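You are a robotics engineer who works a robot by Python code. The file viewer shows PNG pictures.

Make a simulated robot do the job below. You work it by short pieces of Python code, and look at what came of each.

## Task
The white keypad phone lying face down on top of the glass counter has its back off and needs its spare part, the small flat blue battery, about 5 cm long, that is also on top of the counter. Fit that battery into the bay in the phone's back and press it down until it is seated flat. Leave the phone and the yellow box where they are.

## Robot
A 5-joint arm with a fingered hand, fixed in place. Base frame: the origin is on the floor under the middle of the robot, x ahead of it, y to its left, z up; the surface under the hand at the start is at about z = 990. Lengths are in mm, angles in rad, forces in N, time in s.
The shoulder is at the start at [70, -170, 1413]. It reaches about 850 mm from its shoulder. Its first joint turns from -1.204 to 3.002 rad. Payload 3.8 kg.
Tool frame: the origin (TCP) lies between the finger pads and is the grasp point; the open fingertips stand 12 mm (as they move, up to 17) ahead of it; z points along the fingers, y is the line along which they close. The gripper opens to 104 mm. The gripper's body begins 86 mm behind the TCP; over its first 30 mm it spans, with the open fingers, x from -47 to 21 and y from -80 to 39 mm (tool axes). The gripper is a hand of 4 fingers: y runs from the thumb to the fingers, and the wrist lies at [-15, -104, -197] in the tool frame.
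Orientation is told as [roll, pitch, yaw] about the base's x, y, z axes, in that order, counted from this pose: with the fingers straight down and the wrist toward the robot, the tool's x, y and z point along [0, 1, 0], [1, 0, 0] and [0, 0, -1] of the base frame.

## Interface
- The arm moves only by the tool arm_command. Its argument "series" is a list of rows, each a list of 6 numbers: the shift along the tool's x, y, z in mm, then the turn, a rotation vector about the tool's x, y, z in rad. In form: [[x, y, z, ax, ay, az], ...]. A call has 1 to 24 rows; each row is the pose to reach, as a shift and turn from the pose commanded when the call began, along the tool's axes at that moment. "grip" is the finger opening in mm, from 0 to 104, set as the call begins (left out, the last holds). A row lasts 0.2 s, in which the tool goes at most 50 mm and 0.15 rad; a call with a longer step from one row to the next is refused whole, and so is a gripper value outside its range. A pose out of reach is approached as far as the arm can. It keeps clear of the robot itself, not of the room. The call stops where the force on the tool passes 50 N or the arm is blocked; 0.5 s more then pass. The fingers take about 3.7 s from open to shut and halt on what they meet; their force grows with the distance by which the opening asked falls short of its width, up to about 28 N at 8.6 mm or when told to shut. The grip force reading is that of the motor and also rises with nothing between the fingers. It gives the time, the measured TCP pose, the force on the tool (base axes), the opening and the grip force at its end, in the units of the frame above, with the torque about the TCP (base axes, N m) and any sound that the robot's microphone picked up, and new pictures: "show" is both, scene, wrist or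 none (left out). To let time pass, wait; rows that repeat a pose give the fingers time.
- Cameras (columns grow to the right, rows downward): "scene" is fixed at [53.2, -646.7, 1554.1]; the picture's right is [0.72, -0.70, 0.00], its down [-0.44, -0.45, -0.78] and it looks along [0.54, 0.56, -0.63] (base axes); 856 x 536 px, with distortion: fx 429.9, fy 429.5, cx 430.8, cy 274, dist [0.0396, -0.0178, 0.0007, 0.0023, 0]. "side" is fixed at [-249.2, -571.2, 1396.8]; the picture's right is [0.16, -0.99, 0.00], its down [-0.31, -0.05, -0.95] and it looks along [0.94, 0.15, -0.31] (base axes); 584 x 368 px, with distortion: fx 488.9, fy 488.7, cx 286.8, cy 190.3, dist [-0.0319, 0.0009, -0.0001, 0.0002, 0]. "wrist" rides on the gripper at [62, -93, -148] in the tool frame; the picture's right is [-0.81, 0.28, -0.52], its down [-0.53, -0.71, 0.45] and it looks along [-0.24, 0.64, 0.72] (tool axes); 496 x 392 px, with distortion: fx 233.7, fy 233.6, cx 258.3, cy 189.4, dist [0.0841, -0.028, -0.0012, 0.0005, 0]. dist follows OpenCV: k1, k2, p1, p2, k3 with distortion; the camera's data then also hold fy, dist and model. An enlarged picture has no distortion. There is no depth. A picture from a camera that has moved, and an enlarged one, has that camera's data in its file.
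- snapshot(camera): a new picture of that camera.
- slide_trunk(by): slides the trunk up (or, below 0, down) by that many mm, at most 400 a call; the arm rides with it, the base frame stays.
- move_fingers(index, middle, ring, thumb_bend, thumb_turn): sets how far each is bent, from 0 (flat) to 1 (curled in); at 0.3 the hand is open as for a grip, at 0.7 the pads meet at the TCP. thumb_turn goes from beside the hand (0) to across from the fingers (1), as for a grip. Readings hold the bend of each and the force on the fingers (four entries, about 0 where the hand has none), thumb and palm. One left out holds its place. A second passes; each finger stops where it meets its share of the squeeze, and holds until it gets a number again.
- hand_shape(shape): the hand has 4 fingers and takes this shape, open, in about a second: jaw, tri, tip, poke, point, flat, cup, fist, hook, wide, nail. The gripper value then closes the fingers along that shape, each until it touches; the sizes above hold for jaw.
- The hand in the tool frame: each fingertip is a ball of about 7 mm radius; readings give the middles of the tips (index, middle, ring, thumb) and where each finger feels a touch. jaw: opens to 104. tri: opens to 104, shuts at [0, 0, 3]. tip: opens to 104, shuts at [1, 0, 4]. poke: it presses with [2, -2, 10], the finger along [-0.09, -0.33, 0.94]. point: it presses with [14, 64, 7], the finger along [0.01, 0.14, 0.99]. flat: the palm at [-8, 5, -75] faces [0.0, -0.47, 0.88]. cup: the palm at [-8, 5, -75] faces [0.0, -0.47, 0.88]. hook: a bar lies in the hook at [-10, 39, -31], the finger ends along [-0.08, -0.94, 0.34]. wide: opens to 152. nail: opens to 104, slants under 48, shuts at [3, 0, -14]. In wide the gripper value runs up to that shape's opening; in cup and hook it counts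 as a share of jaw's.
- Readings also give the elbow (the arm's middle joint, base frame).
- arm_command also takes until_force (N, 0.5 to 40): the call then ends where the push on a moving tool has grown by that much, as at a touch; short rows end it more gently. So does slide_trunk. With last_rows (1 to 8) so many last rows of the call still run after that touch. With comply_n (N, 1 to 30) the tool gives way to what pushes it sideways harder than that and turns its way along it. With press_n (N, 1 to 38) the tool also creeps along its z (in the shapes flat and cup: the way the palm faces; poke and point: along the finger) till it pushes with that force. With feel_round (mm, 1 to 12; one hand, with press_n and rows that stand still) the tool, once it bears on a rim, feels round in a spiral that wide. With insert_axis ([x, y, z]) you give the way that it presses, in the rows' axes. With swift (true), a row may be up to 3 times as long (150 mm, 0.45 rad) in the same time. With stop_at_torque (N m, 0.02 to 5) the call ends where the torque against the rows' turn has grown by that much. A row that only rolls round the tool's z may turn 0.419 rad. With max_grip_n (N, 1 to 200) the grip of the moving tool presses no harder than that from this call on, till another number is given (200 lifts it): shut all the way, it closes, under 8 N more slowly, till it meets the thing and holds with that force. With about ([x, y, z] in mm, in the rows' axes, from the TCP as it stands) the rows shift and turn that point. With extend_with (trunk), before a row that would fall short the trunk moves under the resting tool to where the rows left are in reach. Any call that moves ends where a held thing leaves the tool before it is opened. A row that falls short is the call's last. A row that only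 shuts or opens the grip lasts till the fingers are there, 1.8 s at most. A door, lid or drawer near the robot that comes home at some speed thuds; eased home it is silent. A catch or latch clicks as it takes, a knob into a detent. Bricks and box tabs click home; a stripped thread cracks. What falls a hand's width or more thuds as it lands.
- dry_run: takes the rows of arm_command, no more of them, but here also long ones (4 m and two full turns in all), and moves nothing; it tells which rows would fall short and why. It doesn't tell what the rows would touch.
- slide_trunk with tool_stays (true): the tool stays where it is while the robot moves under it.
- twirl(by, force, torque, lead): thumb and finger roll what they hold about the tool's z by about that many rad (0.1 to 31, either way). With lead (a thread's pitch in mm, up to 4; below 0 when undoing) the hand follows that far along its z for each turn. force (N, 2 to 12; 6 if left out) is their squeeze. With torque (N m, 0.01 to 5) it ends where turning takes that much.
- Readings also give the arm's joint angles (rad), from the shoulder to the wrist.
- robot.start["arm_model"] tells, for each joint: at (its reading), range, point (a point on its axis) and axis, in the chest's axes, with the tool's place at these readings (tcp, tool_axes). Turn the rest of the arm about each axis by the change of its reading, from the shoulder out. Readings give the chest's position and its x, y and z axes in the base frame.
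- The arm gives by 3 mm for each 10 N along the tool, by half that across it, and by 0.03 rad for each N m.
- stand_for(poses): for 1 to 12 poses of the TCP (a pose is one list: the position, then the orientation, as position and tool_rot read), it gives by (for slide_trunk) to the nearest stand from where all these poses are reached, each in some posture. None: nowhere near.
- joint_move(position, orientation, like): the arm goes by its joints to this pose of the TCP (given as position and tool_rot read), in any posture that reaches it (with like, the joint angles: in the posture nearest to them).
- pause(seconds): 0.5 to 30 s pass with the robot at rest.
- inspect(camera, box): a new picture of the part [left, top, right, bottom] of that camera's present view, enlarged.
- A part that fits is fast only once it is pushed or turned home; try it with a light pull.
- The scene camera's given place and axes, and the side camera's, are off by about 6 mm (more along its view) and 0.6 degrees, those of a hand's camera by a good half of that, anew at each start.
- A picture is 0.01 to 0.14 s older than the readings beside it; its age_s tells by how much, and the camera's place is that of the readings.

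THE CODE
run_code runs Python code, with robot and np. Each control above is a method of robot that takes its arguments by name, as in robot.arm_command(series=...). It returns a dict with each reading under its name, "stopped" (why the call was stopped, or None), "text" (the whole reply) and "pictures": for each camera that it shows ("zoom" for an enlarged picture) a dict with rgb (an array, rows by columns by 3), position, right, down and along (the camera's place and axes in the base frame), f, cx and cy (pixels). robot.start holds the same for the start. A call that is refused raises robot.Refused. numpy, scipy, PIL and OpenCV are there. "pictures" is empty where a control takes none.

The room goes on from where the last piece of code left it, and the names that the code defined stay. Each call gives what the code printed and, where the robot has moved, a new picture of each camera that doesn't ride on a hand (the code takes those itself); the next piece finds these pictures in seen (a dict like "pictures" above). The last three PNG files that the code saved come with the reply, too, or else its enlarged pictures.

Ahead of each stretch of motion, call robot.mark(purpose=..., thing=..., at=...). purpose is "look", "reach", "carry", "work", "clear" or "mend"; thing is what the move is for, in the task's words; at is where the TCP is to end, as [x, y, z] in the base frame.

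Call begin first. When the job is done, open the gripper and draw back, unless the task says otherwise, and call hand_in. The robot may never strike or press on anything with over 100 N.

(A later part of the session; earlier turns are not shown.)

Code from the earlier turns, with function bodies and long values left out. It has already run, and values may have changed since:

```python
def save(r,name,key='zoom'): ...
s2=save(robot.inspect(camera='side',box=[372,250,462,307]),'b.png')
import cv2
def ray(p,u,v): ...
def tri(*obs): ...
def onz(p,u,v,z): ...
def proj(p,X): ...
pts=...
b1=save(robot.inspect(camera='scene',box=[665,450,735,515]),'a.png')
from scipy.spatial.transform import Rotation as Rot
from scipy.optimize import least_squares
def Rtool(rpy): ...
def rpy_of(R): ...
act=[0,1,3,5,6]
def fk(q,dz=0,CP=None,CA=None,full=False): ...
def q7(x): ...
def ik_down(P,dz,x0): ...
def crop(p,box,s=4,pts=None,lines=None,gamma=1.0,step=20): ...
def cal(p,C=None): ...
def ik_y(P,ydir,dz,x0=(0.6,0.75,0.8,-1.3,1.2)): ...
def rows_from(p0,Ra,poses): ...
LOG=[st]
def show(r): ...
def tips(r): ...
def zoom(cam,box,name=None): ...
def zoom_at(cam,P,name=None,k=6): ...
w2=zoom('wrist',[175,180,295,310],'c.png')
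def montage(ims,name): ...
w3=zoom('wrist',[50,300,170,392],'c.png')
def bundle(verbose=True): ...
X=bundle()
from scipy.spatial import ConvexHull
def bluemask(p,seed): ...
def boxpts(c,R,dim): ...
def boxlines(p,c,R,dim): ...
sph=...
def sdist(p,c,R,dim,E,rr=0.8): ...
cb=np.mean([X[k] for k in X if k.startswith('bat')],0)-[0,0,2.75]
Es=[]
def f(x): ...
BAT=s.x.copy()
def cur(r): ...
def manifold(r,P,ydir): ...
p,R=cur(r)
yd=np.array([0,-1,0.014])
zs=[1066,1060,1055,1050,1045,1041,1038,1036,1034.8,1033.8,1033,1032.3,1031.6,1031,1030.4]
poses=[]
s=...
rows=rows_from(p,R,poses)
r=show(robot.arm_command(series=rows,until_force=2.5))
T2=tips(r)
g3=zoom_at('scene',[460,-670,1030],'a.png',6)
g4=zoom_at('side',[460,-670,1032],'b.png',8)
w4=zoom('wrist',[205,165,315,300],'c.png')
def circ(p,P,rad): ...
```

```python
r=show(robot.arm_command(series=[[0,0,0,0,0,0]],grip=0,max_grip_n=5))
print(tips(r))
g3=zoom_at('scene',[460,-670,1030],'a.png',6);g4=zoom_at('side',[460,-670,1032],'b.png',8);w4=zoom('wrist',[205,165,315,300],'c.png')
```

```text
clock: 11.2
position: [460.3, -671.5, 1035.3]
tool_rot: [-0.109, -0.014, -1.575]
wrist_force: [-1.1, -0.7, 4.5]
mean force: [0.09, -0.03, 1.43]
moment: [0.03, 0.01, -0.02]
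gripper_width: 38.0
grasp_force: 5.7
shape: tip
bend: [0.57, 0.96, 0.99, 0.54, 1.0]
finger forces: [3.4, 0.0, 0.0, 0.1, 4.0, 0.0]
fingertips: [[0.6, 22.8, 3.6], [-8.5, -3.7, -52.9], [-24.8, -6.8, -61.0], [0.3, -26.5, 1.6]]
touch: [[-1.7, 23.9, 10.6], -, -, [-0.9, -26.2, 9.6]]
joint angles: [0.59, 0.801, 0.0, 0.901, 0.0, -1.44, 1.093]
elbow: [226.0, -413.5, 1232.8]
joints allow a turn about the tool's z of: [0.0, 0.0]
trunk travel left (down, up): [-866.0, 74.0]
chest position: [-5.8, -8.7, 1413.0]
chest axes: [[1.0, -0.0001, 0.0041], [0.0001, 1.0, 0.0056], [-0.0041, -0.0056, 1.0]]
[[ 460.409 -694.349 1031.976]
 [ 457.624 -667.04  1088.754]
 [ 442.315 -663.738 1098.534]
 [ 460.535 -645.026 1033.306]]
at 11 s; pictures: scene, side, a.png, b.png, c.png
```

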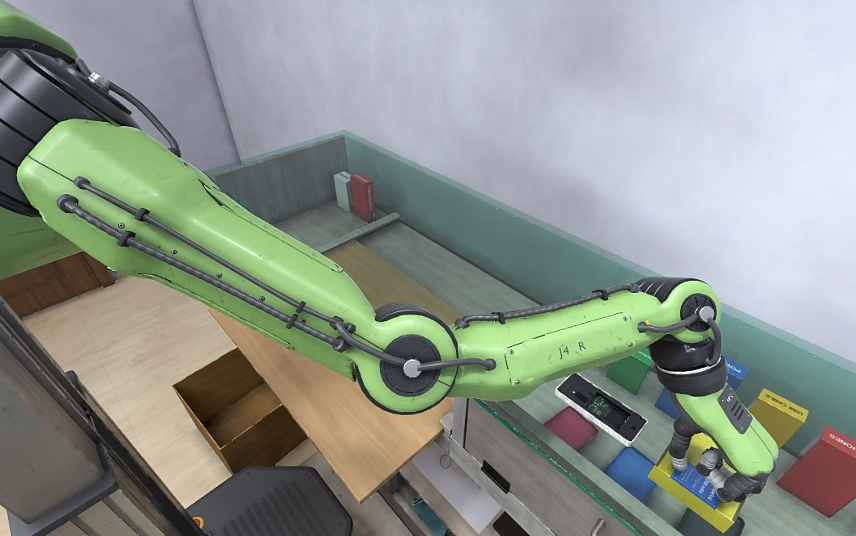

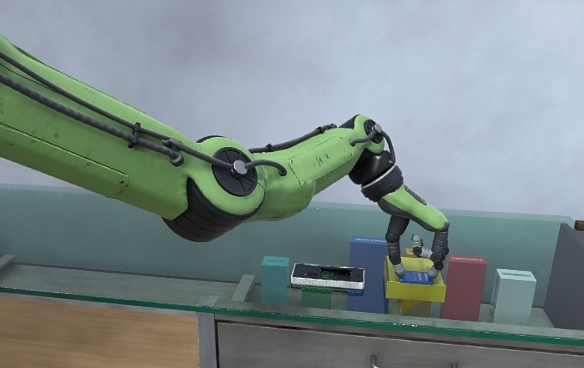

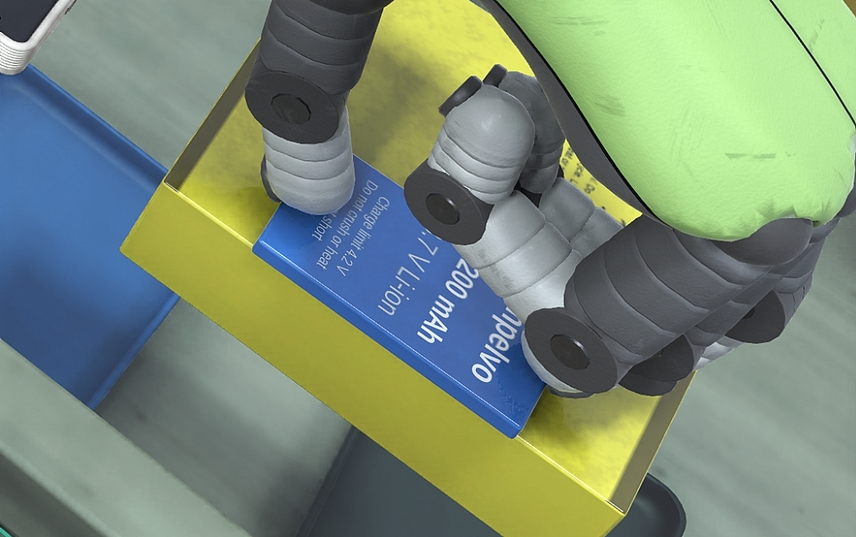

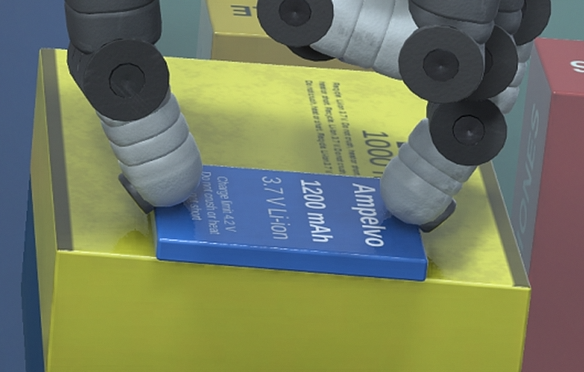

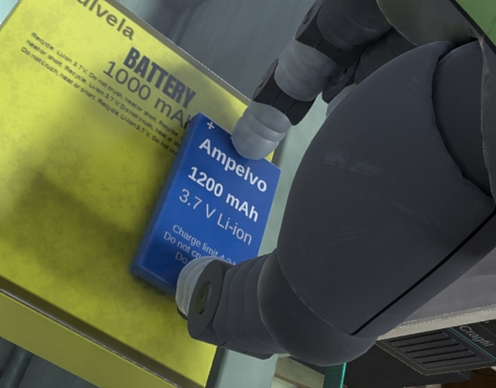

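```python
montage([crop(g4,(100,140,230,280),4,gamma=.7),crop(g4,(360,150,490,290),4,gamma=.7)],'a.png')
w5=zoom('wrist',[240,190,290,235],'b.png');w6=zoom('wrist',[215,238,265,285],'c.png')
```

```text
at 11 s; pictures: a.png, b.png, c.png
```

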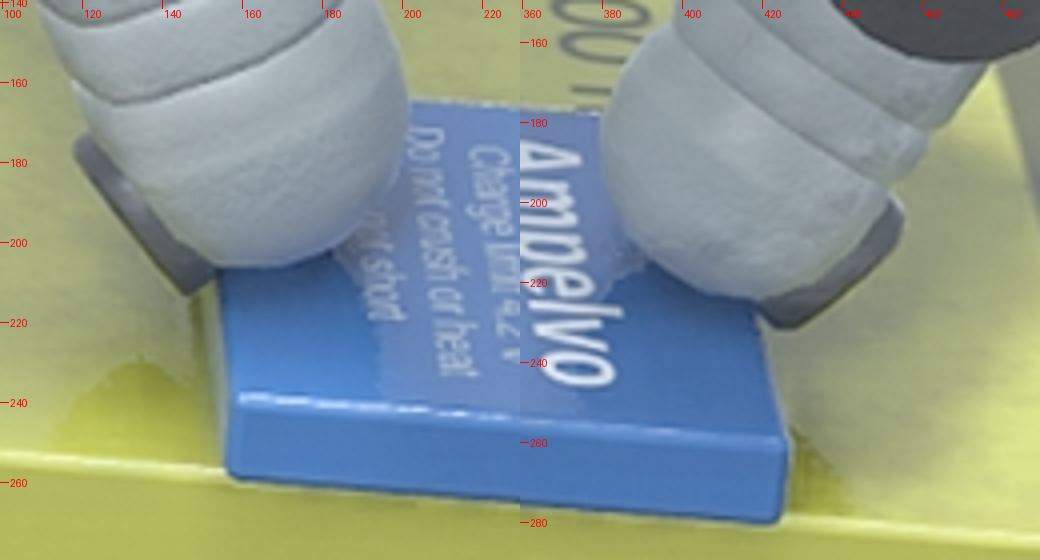

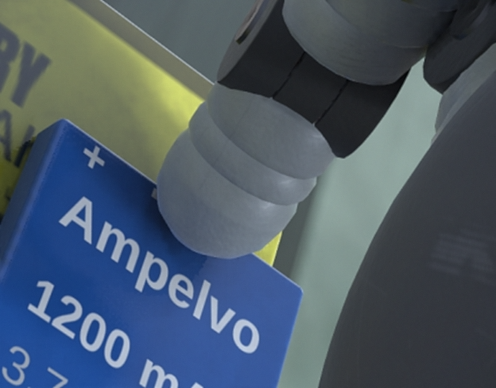

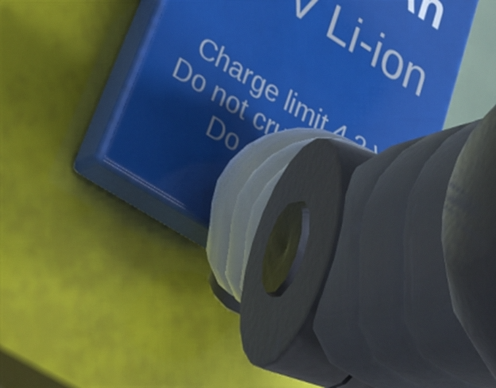

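```python
robot.mark(purpose='mend',thing='blue battery',at=[460,-671,1040])
p,R=cur(r)
poses=[manifold(r,p+[0,0,d],R[:,1]) for d in (0,0.5,2.5,5,6)]
r=show(robot.arm_command(series=rows_from(p,R,poses),grip=56))
r=show(robot.hand_shape(shape='nail'))
r=show(robot.arm_command(series=[[0]*6],grip=48))
print(tips(r))
g3=zoom_at('scene',[460,-670,1035],'a.png',6);g4=zoom_at('side',[460,-670,1040],'b.png',7);w4=zoom('wrist',[205,165,315,300],'c.png')
```

```text
clock: 13.8
position: [461.3, -669.6, 1040.0]
tool_rot: [-0.111, -0.013, -1.576]
wrist_force: [0.1, 0.0, 0.0]
moment: [-0.01, 0.01, -0.01]
gripper_width: 57.3
grasp_force: 0.0
shape: tip
bend: [0.48, 0.93, 0.95, 0.47, 1.0]
finger forces: [0.0, 0.0, 0.0, 0.1, 0.0, 0.0]
fingertips: [[0.6, 35.0, 4.9], [-8.9, -4.0, -46.9], [-24.9, -6.9, -55.8], [-0.6, -36.3, 2.7]]
joint angles: [0.593, 0.803, 0.0, 0.911, 0.0, -1.452, 1.091]
elbow: [229.5, -414.7, 1233.8]
joints allow a turn about the tool's z of: [0.0, 0.0]
trunk travel left (down, up): [-866.0, 74.0]
chest position: [-5.2, -8.2, 1415.5]
chest axes: [[1.0, -0.0001, 0.0036], [0.0, 1.0, 0.0059], [-0.0036, -0.0059, 1.0]]
clock: 14.7
position: [461.4, -669.5, 1040.0]
tool_rot: [-0.111, -0.013, -1.576]
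wrist_force: [-0.8, 0.1, 0.4]
moment: [0.0, 0.0, -0.02]
gripper_width: 97.3
grasp_force: 0.1
shape: nail
bend: [0.31, 0.93, 0.95, 0.34, 0.97]
finger forces: [0.0, 0.1, 0.0, 0.1, 0.0, 0.0]
fingertips: [[0.5, 57.3, 3.3], [-8.9, -4.0, -46.9], [-24.9, -6.9, -55.8], [0.1, -58.2, 1.9]]
joint angles: [0.593, 0.803, 0.0, 0.911, 0.0, -1.452, 1.091]
elbow: [229.5, -414.7, 1233.8]
trunk travel left (down, up): [-866.0, 74.0]
chest position: [-5.2, -8.2, 1415.5]
chest axes: [[1.0, 0.0, 0.0036], [0.0, 1.0, 0.0059], [-0.0036, -0.0059, 1.0]]
clock: 16.4
position: [461.3, -669.6, 1040.0]
tool_rot: [-0.111, -0.013, -1.576]
wrist_force: [-0.4, 0.7, 0.7]
mean force: [-0.2, 0.02, -0.13]
moment: [-0.01, 0.0, -0.03]
gripper_width: 48.5
grasp_force: 0.0
shape: nail
bend: [0.59, 0.93, 0.95, 0.38, 1.0]
finger forces: [0.0, 0.1, 0.1, 0.1, 0.0, 0.1]
fingertips: [[1.1, 32.2, -13.2], [-8.9, -4.0, -46.9], [-24.9, -6.9, -55.8], [1.4, -31.4, -14.2]]
joint angles: [0.593, 0.803, 0.0, 0.911, 0.0, -1.452, 1.091]
elbow: [229.5, -414.7, 1233.8]
joints allow a turn about the tool's z of: [0.0, 0.0]
trunk travel left (down, up): [-866.0, 74.0]
chest position: [-5.2, -8.2, 1415.5]
chest axes: [[1.0, -0.0001, 0.0036], [0.0, 1.0, 0.0059], [-0.0036, -0.0059, 1.0]]
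[[ 463.689 -701.641 1053.414]
 [ 457.674 -664.963 1087.541]
 [ 442.774 -661.847 1098.12 ]
 [ 464.429 -638.037 1053.548]]
at 16 s; pictures: scene, side, a.png, b.png, c.png
```

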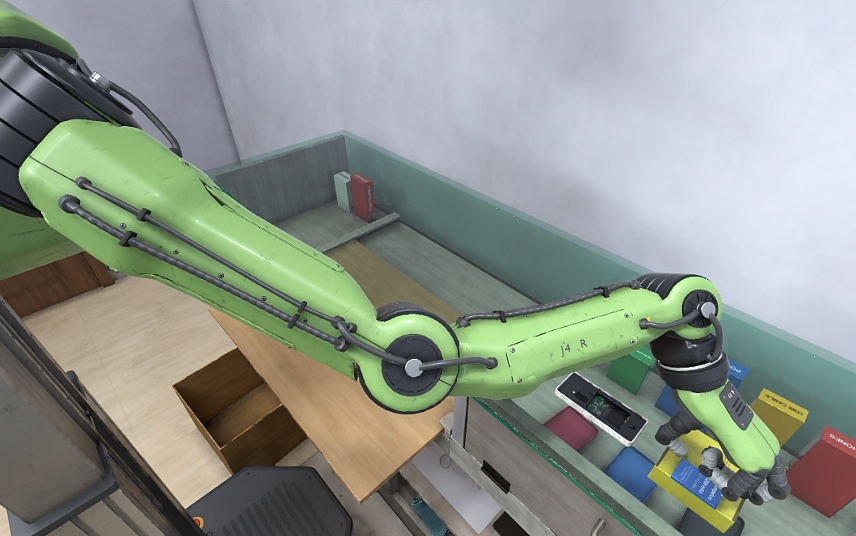

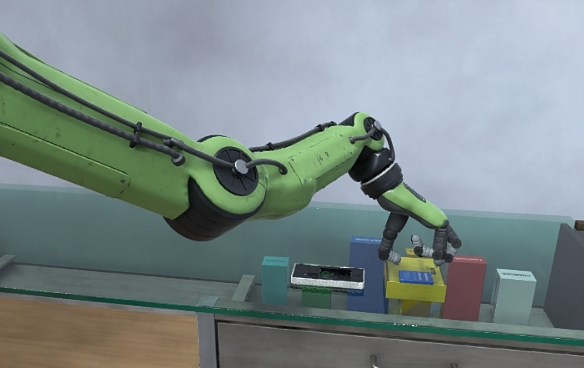

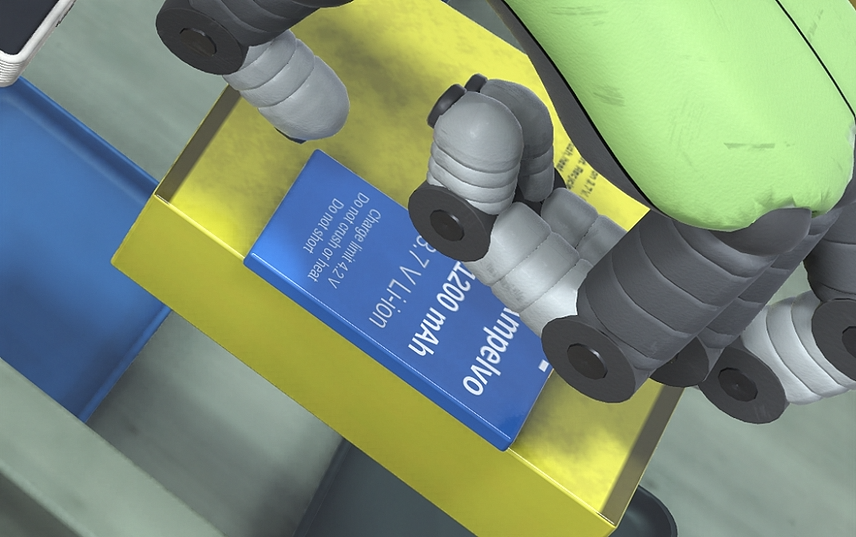

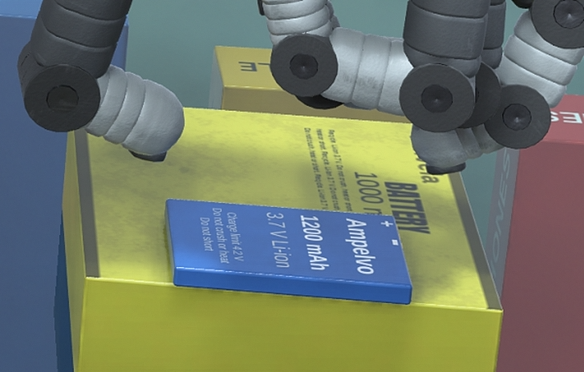

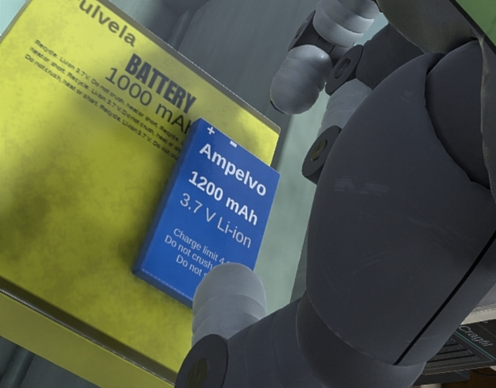

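```python
montage([crop(g4,(70,60,200,180),4,gamma=.7),crop(g4,(390,80,520,200),4,gamma=.7)],'a.png')
print('thumb',tri((cal(g3),310,100),(cal(g4),151,122),(cal(w4),232,297)))
print('index',tri((cal(g4),441,139),(cal(w4),295,90)))
for k,o in {'FL':((g3,316,148),(g4,166,199),(w4,141,270)),'NL':((g3,250,251),(g4,174,268)),'NR':((g3,511,440),(g4,412,287),(w4,279,170)),'FR':((g4,396,217),(w4,201,117))}.items():
    print(k,tri(*[(cal(p),u,v) for p,u,v in o]),X['bat'+k])
crop(g4,(0,80,584,320),2,lines=boxlines(g4,BAT[:3]+[0,.7,0],np.eye(3),BAT[4:]),step=50).save('b.png')
print(robot.dry_run(series=[[0,0,0,0,0,0]])['text'])
```

```text
thumb (array([ 462.659, -638.756, 1052.785]), [0.8608888529912067, 1.1560023675588158, 0.7152962605975844])
index (array([ 462.42 , -701.66 , 1053.516]), [1.0615140893362502, 1.0615140893361532])
FL (array([ 474.608, -644.591, 1027.189]), [0.3291854915540783, 0.5725137222808069, 0.6767724937563363]) [ 475.722 -644.801 1026.279]
NL (array([ 444.386, -644.3  , 1025.462]), [0.08141938010234571, 0.08141938010221379]) [ 442.29  -644.661 1026.319]
NR (array([ 443.288, -695.456, 1026.732]), [0.6478418051507383, 0.8561043949377546, 1.4357178691417747]) [ 442.665 -695.497 1026.362]
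FR (array([ 474.832, -695.686, 1026.73 ]), [0.4329455573797442, 0.4329455573797703]) [ 475.654 -695.68  1026.323]
every row is in reach
fingertips at the last pose, as now bent (base frame): [[466.0, -701.0, 1051.0], [460.0, -665.0, 1085.0], [445.0, -662.0, 1095.0], [466.0, -637.0, 1051.0]]
at 16 s; pictures: scene, side, a.png, b.png
```

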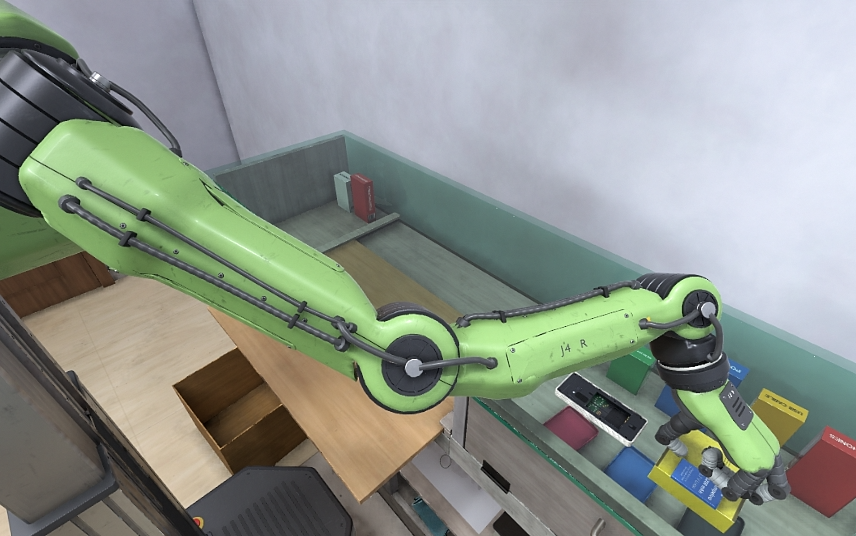

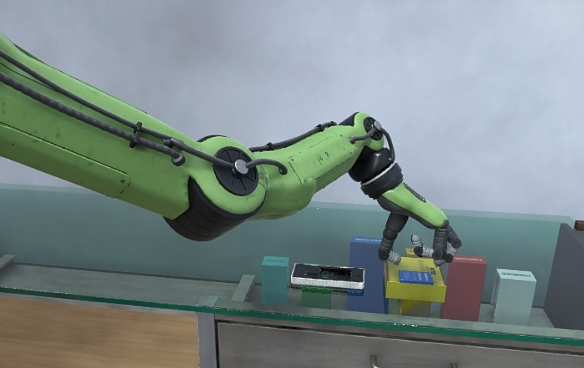

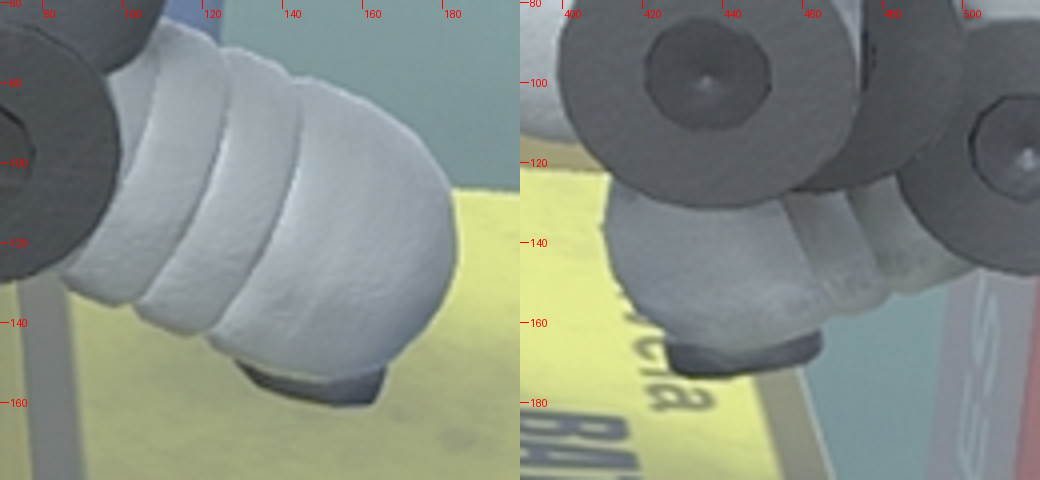

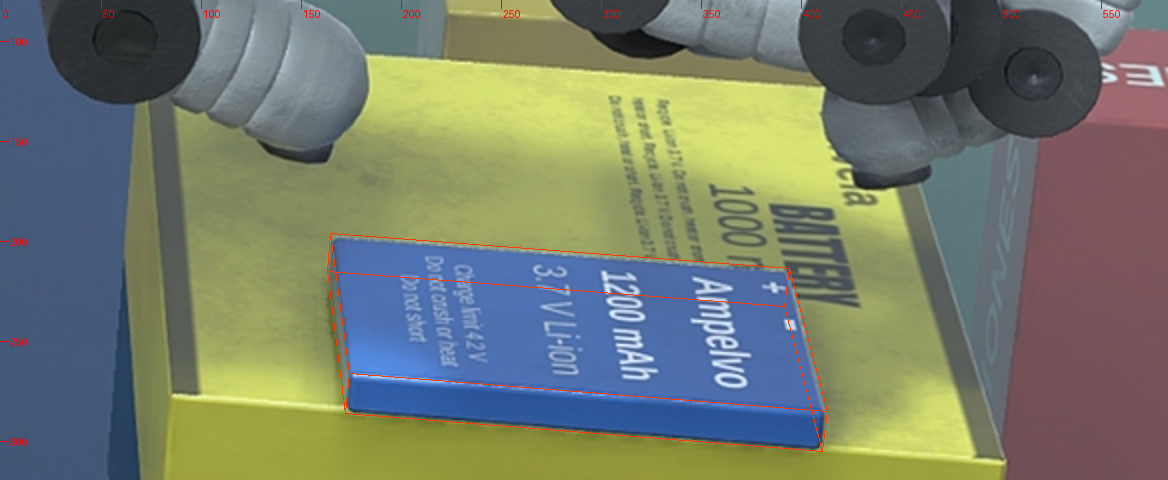

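```python
robot.mark(purpose='reach',thing='blue battery',at=[458,-669.5,1016])
p,R=cur(r)
ds=[3,8,13,17,19.5,21,22,23,23.8,24.6,25.4,26.2,27]
poses=[manifold(r,p+[-3.2*min(1,d/17),0.1,-d],R[:,1]) for d in ds]
r=show(robot.arm_command(series=rows_from(p,R,poses),until_force=3))
print(tips(r))
g3=zoom_at('scene',[460,-670,1030],'a.png',6);g4=zoom_at('side',[460,-670,1032],'b.png',8);w4=zoom('wrist',[205,175,315,320],'c.png')
```

```text
clock: 19.4
position: [459.1, -668.7, 1014.5]
tool_rot: [-0.097, -0.014, -1.574]
wrist_force: [-0.8, -0.1, 1.9]
moment: [0.01, 0.0, -0.01]
gripper_width: 48.2
grasp_force: 0.2
shape: nail
bend: [0.6, 0.93, 0.95, 0.38, 1.0]
finger forces: [1.1, 0.1, 0.0, 0.0, 1.1, 0.0]
fingertips: [[1.5, 31.0, -14.1], [-8.9, -4.0, -46.9], [-24.9, -6.9, -55.8], [1.4, -31.4, -14.2]]
touch: [[1.9, 27.0, -8.8], -, -, [-1.6, -25.7, -7.2]]
joint angles: [0.567, 0.787, 0.0, 0.871, 0.0, -1.384, 1.119]
elbow: [226.3, -409.9, 1226.3]
joints allow a turn about the tool's z of: [0.0, 0.0]
trunk travel left (down, up): [-866.0, 74.0]
chest position: [-5.6, -7.9, 1415.5]
chest axes: [[1.0, -0.0001, 0.0039], [0.0001, 1.0, 0.0057], [-0.0039, -0.0057, 1.0]]
stopped in row 12: the force on the tool changed by as much as was asked; the commanded pose now lies on the row's line, as far along as the tool got
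[[ 461.86  -699.512 1028.821]
 [ 454.799 -664.021 1061.981]
 [ 439.746 -660.927 1072.347]
 [ 461.97  -637.116 1028.057]]
at 19 s; pictures: scene, side, a.png, b.png, c.png
```

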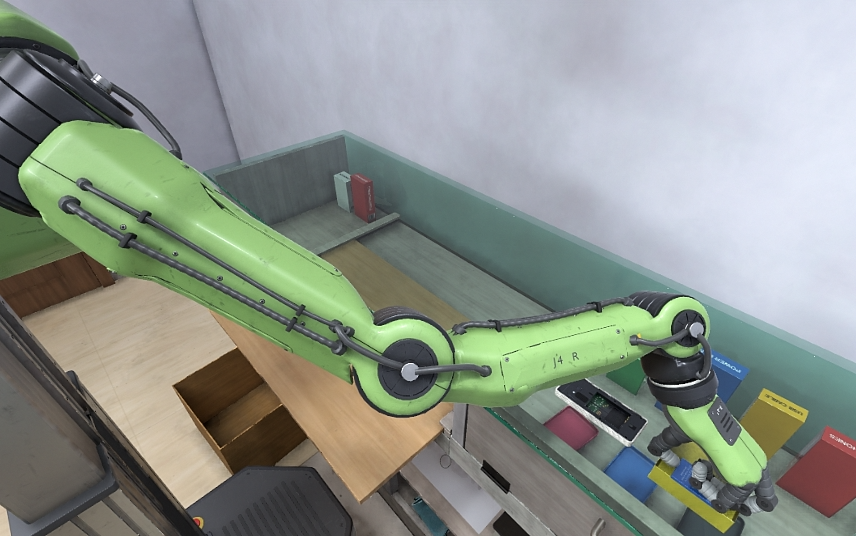

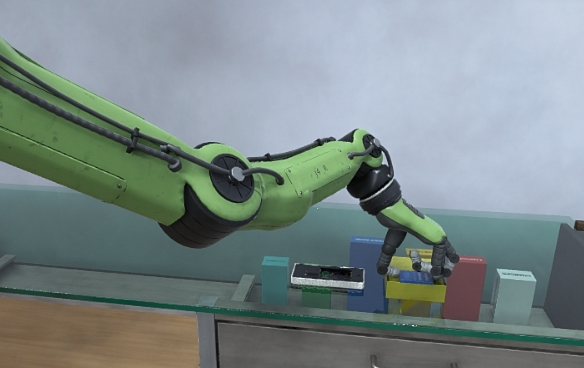

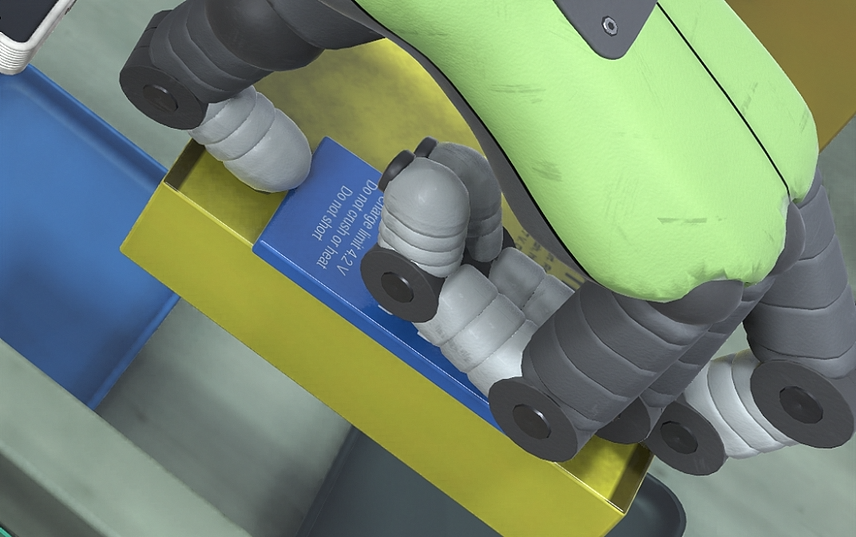

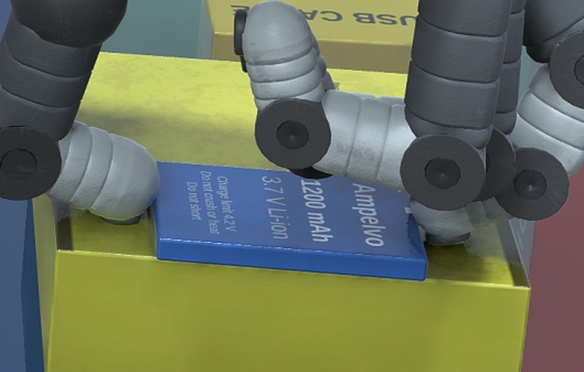

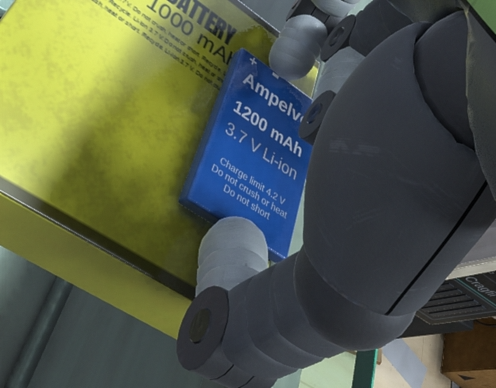

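```python
r=show(robot.arm_command(series=[[0]*6]*5,grip=0,max_grip_n=5,press_n=3))
print(tips(r))
g3=zoom_at('scene',[460,-670,1030],'a.png',6);g4=zoom_at('side',[460,-670,1032],None,8);w4=zoom('wrist',[205,175,315,320],'c.png')
crop(g4,(0,80,584,320),2,gamma=.7,step=50).save('b.png')
```

```text
clock: 21.3
position: [458.2, -669.6, 1014.6]
tool_rot: [-0.097, -0.015, -1.574]
wrist_force: [-0.4, 0.3, 2.9]
mean force: [-0.44, 0.64, 3.14]
moment: [-0.02, 0.01, 0.01]
gripper_width: 45.0
grasp_force: 5.1
shape: nail
bend: [0.61, 1.0, 1.0, 0.41, 1.0]
finger forces: [5.9, 0.0, 0.1, 0.0, 6.4, 0.1]
fingertips: [[1.5, 31.0, -14.1], [-8.8, -3.1, -57.3], [-25.3, -5.0, -63.3], [0.7, -30.0, -14.9]]
touch: [[0.2, 25.8, -10.1], -, -, [-0.4, -25.3, -9.5]]
joint angles: [0.565, 0.787, 0.0, 0.873, 0.0, -1.384, 1.121]
elbow: [222.3, -409.7, 1227.4]
joints allow a turn about the tool's z of: [0.0, 0.0]
trunk travel left (down, up): [-866.0, 74.0]
chest position: [-5.6, -7.7, 1415.2]
chest axes: [[1.0, -0.0001, 0.004], [0.0001, 1.0, 0.0053], [-0.004, -0.0053, 1.0]]
[[ 460.96  -700.397 1028.952]
 [ 455.003 -665.622 1072.43 ]
 [ 439.169 -663.558 1079.97 ]
 [ 460.437 -639.389 1028.911]]
at 21 s; pictures: scene, side, a.png, c.png, b.png
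```

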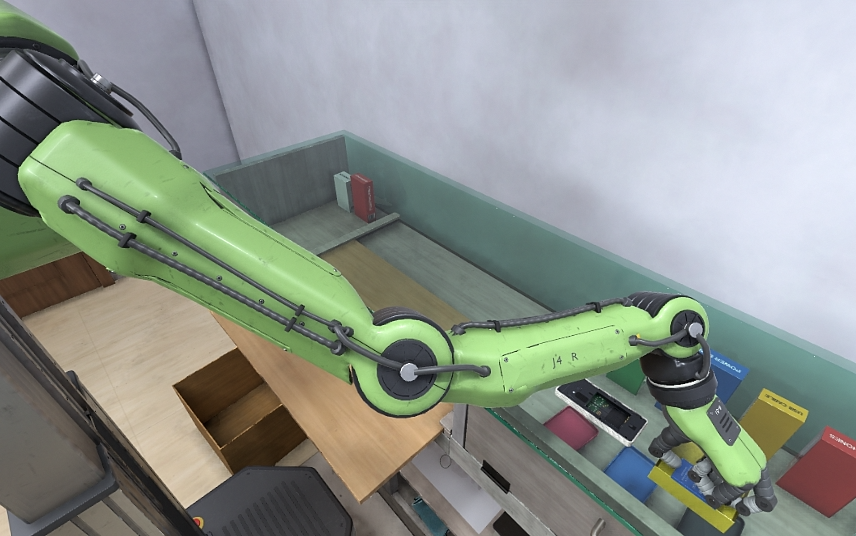

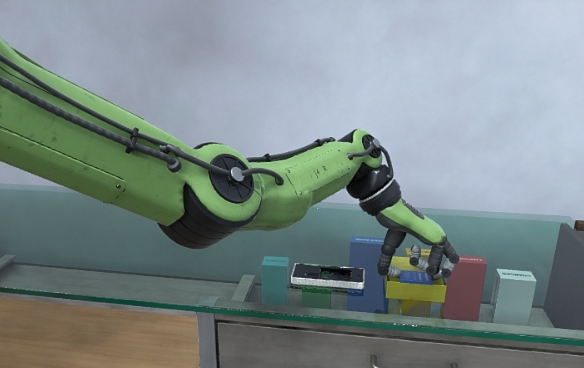

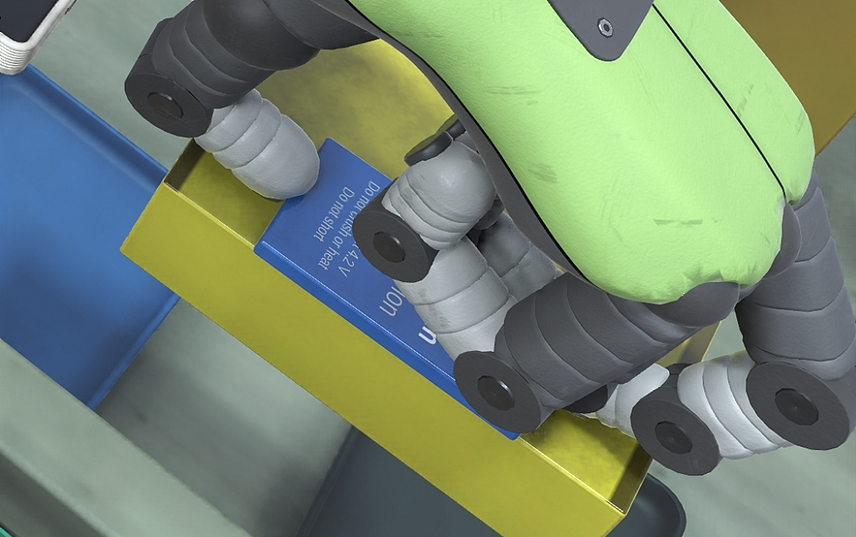

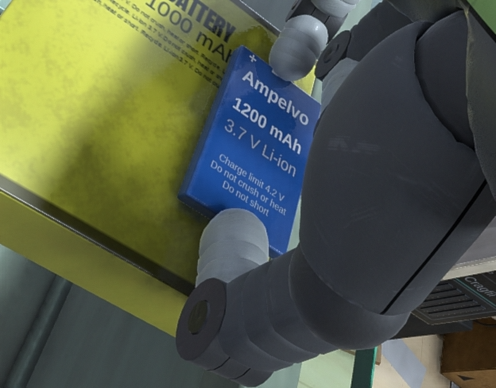

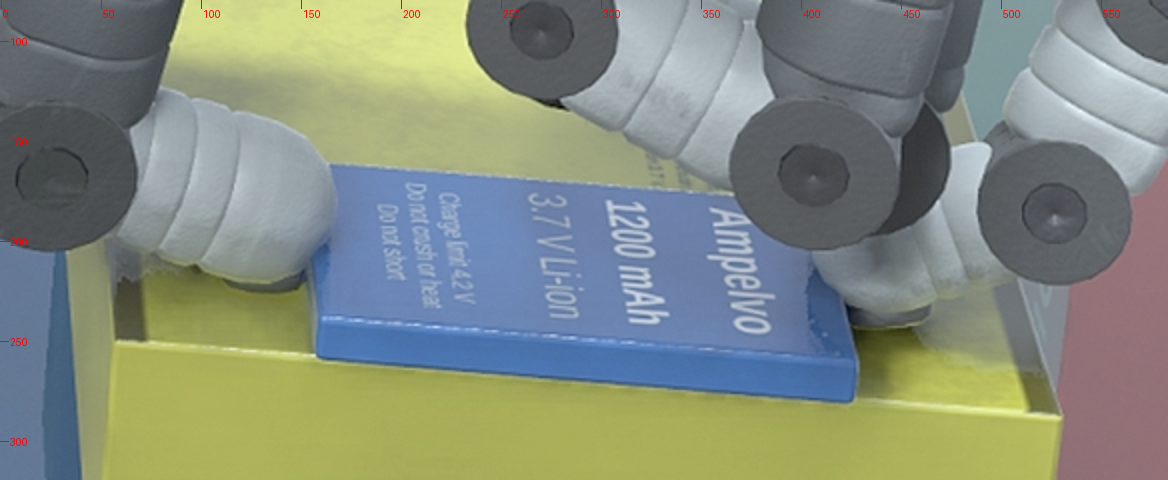

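```python
rg=r
robot.mark(purpose='carry',thing='blue battery',at=[490,-543,998])
p,R=cur(r)
poses=[manifold(r,p+[0,0,d],R[:,1]) for d in (1.5,4,8,12,15)]
r=show(robot.arm_command(series=rows_from(p,R,poses)))
print(tips(r))
g3=zoom_at('scene',[460,-670,1040],'a.png',6);g4=zoom_at('side',[460,-670,1042],None,8);w4=zoom('wrist',[205,175,315,320],'c.png')
crop(g4,(0,60,584,340),2,gamma=.7,step=50).save('b.png')
```

```text
clock: 22.8
position: [458.1, -669.6, 1029.4]
tool_rot: [-0.113, -0.016, -1.571]
wrist_force: [0.3, 0.5, -0.7]
moment: [0.0, 0.03, 0.01]
gripper_width: 44.9
grasp_force: 4.7
shape: nail
bend: [0.61, 1.0, 1.0, 0.41, 1.0]
finger forces: [4.4, 0.0, 0.0, 0.0, 4.3, 0.0]
fingertips: [[1.1, 30.0, -13.4], [-8.8, -3.1, -57.3], [-25.3, -5.0, -63.3], [0.7, -30.0, -14.9]]
touch: [[-3.3, 27.1, -8.1], -, -, [-2.7, -24.0, -6.8]]
joint angles: [0.572, 0.798, 0.0, 0.906, 0.0, -1.433, 1.101]
elbow: [224.5, -412.6, 1230.1]
joints allow a turn about the tool's z of: [0.0, 0.0]
trunk travel left (down, up): [-866.0, 74.0]
chest position: [-4.7, -7.5, 1414.4]
chest axes: [[1.0, -0.0001, 0.0037], [0.0, 1.0, 0.006], [-0.0037, -0.006, 1.0]]
[[ 460.698 -699.386 1043.069]
 [ 455.818 -665.573 1087.27 ]
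 [ 440.1   -663.545 1095.061]
 [ 460.482 -639.369 1043.644]]
at 23 s; pictures: scene, side, a.png, c.png, b.png
```

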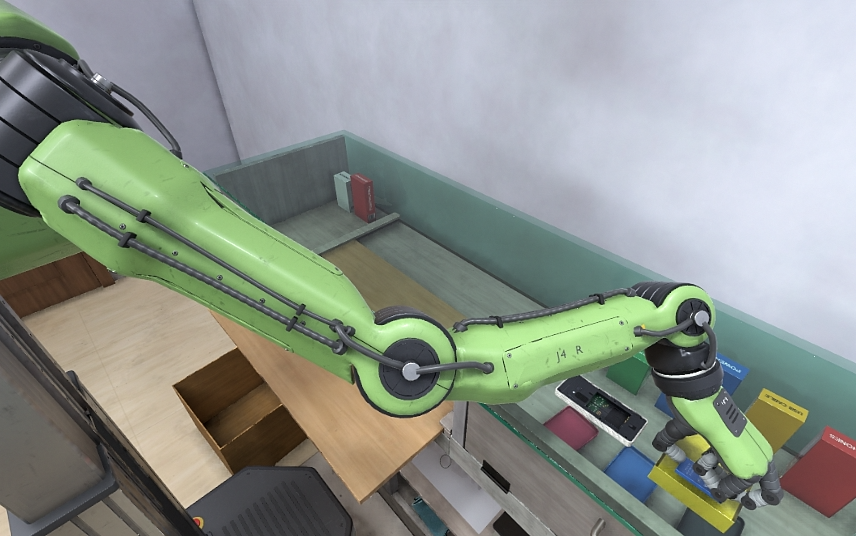

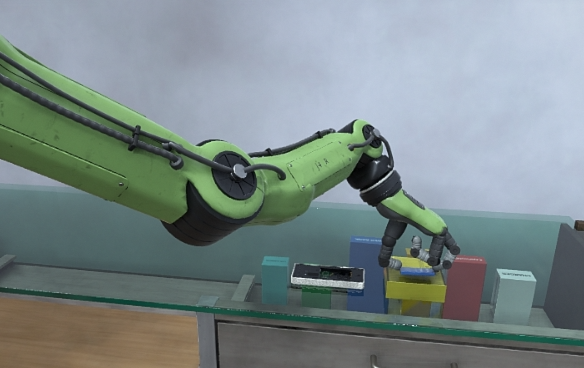

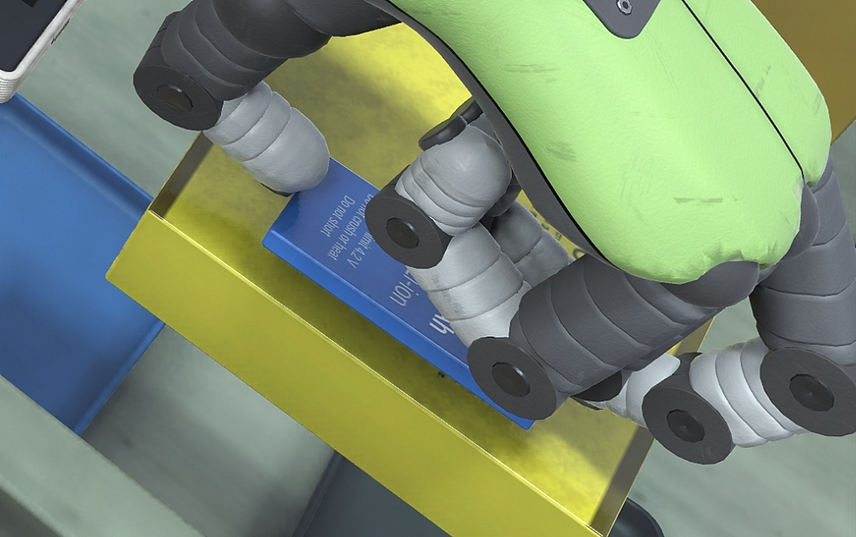

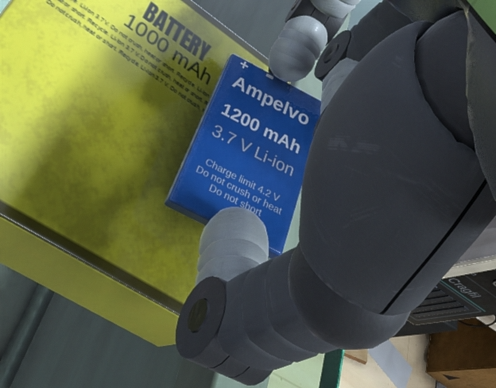

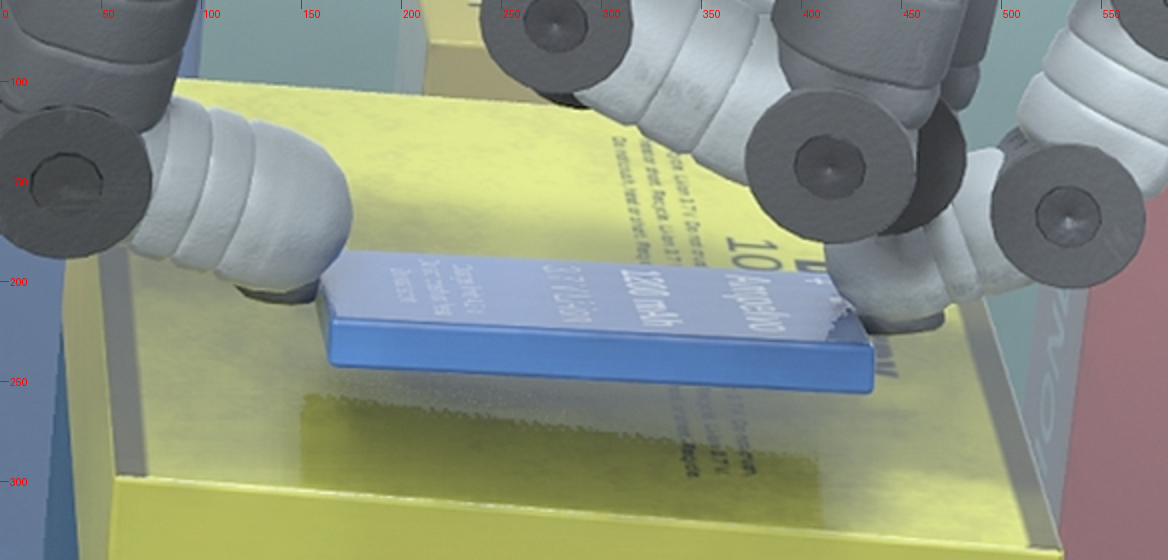

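```python
g5=zoom_at('scene',[460,-670,1040],None,6);g6=zoom_at('side',[460,-670,1042],None,8);w5=zoom('wrist',[205,175,315,320],None)
DIM=np.array([33.2,50.9,4.9])
CN={'FL':(1,1,1),'NL':(-1,1,1),'NR':(-1,-1,1),'FR':(1,-1,1),'FLb':(1,1,-1),'NLb':(-1,1,-1),'NRb':(-1,-1,-1),'FRb':(1,-1,-1)}
def batfit(obs,c0):
    def f(x):
        R=Rot.from_rotvec(x[3:]).as_matrix()
        return np.concatenate([(proj(cal(p),x[:3]+R@(np.array(CN[k])*(DIM/2-0.15)))[0]-[u,v])*np.linalg.norm(x[:3]-p['position'])/p['f']*(0.5 if p['cam']=='wrist' else 1) for p,k,u,v in obs])
    s=least_squares(f,np.r_[c0,0,0,0]);print('pose',s.x,'res',s.fun);return s.x[:3],Rot.from_rotvec(s.x[3:]).as_matrix()
cB,RB=batfit([(g4,'NL',164,218),(g4,'NLb',164,242),(g4,'NR',436,231),(g4,'NRb',435,256),(g3,'NLb',262,243),(g3,'NL',269,230),(g3,'NRb',529,430),(g3,'FL',329,156),(w4,'FR',231,53),(w4,'FL',167,199)],[460,-670,1036])
crop(g5,(150,50,750,500),2,lines=boxlines(g5,cB,RB,DIM),step=50).save('a.png')
crop(g6,(100,130,500,300),3,gamma=.7,lines=boxlines(g6,cB,RB,DIM),step=50).save('b.png')
crop(w5,(130,20,400,300),3,lines=boxlines(w5,cB,RB,DIM),step=50).save('c.png')
```

```text
pose [ 459.491 -670.822 1034.984   -0.058    0.265   -0.052] res [ 0.24   0.245  0.2    0.153  0.367 -0.228  0.515 -0.46  -0.18   0.274
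  0.326 -0.4   -0.63   0.273  0.245 -0.47   0.103  0.746 -0.82   0.815]
at 23 s; pictures: a.png, b.png, c.png
```

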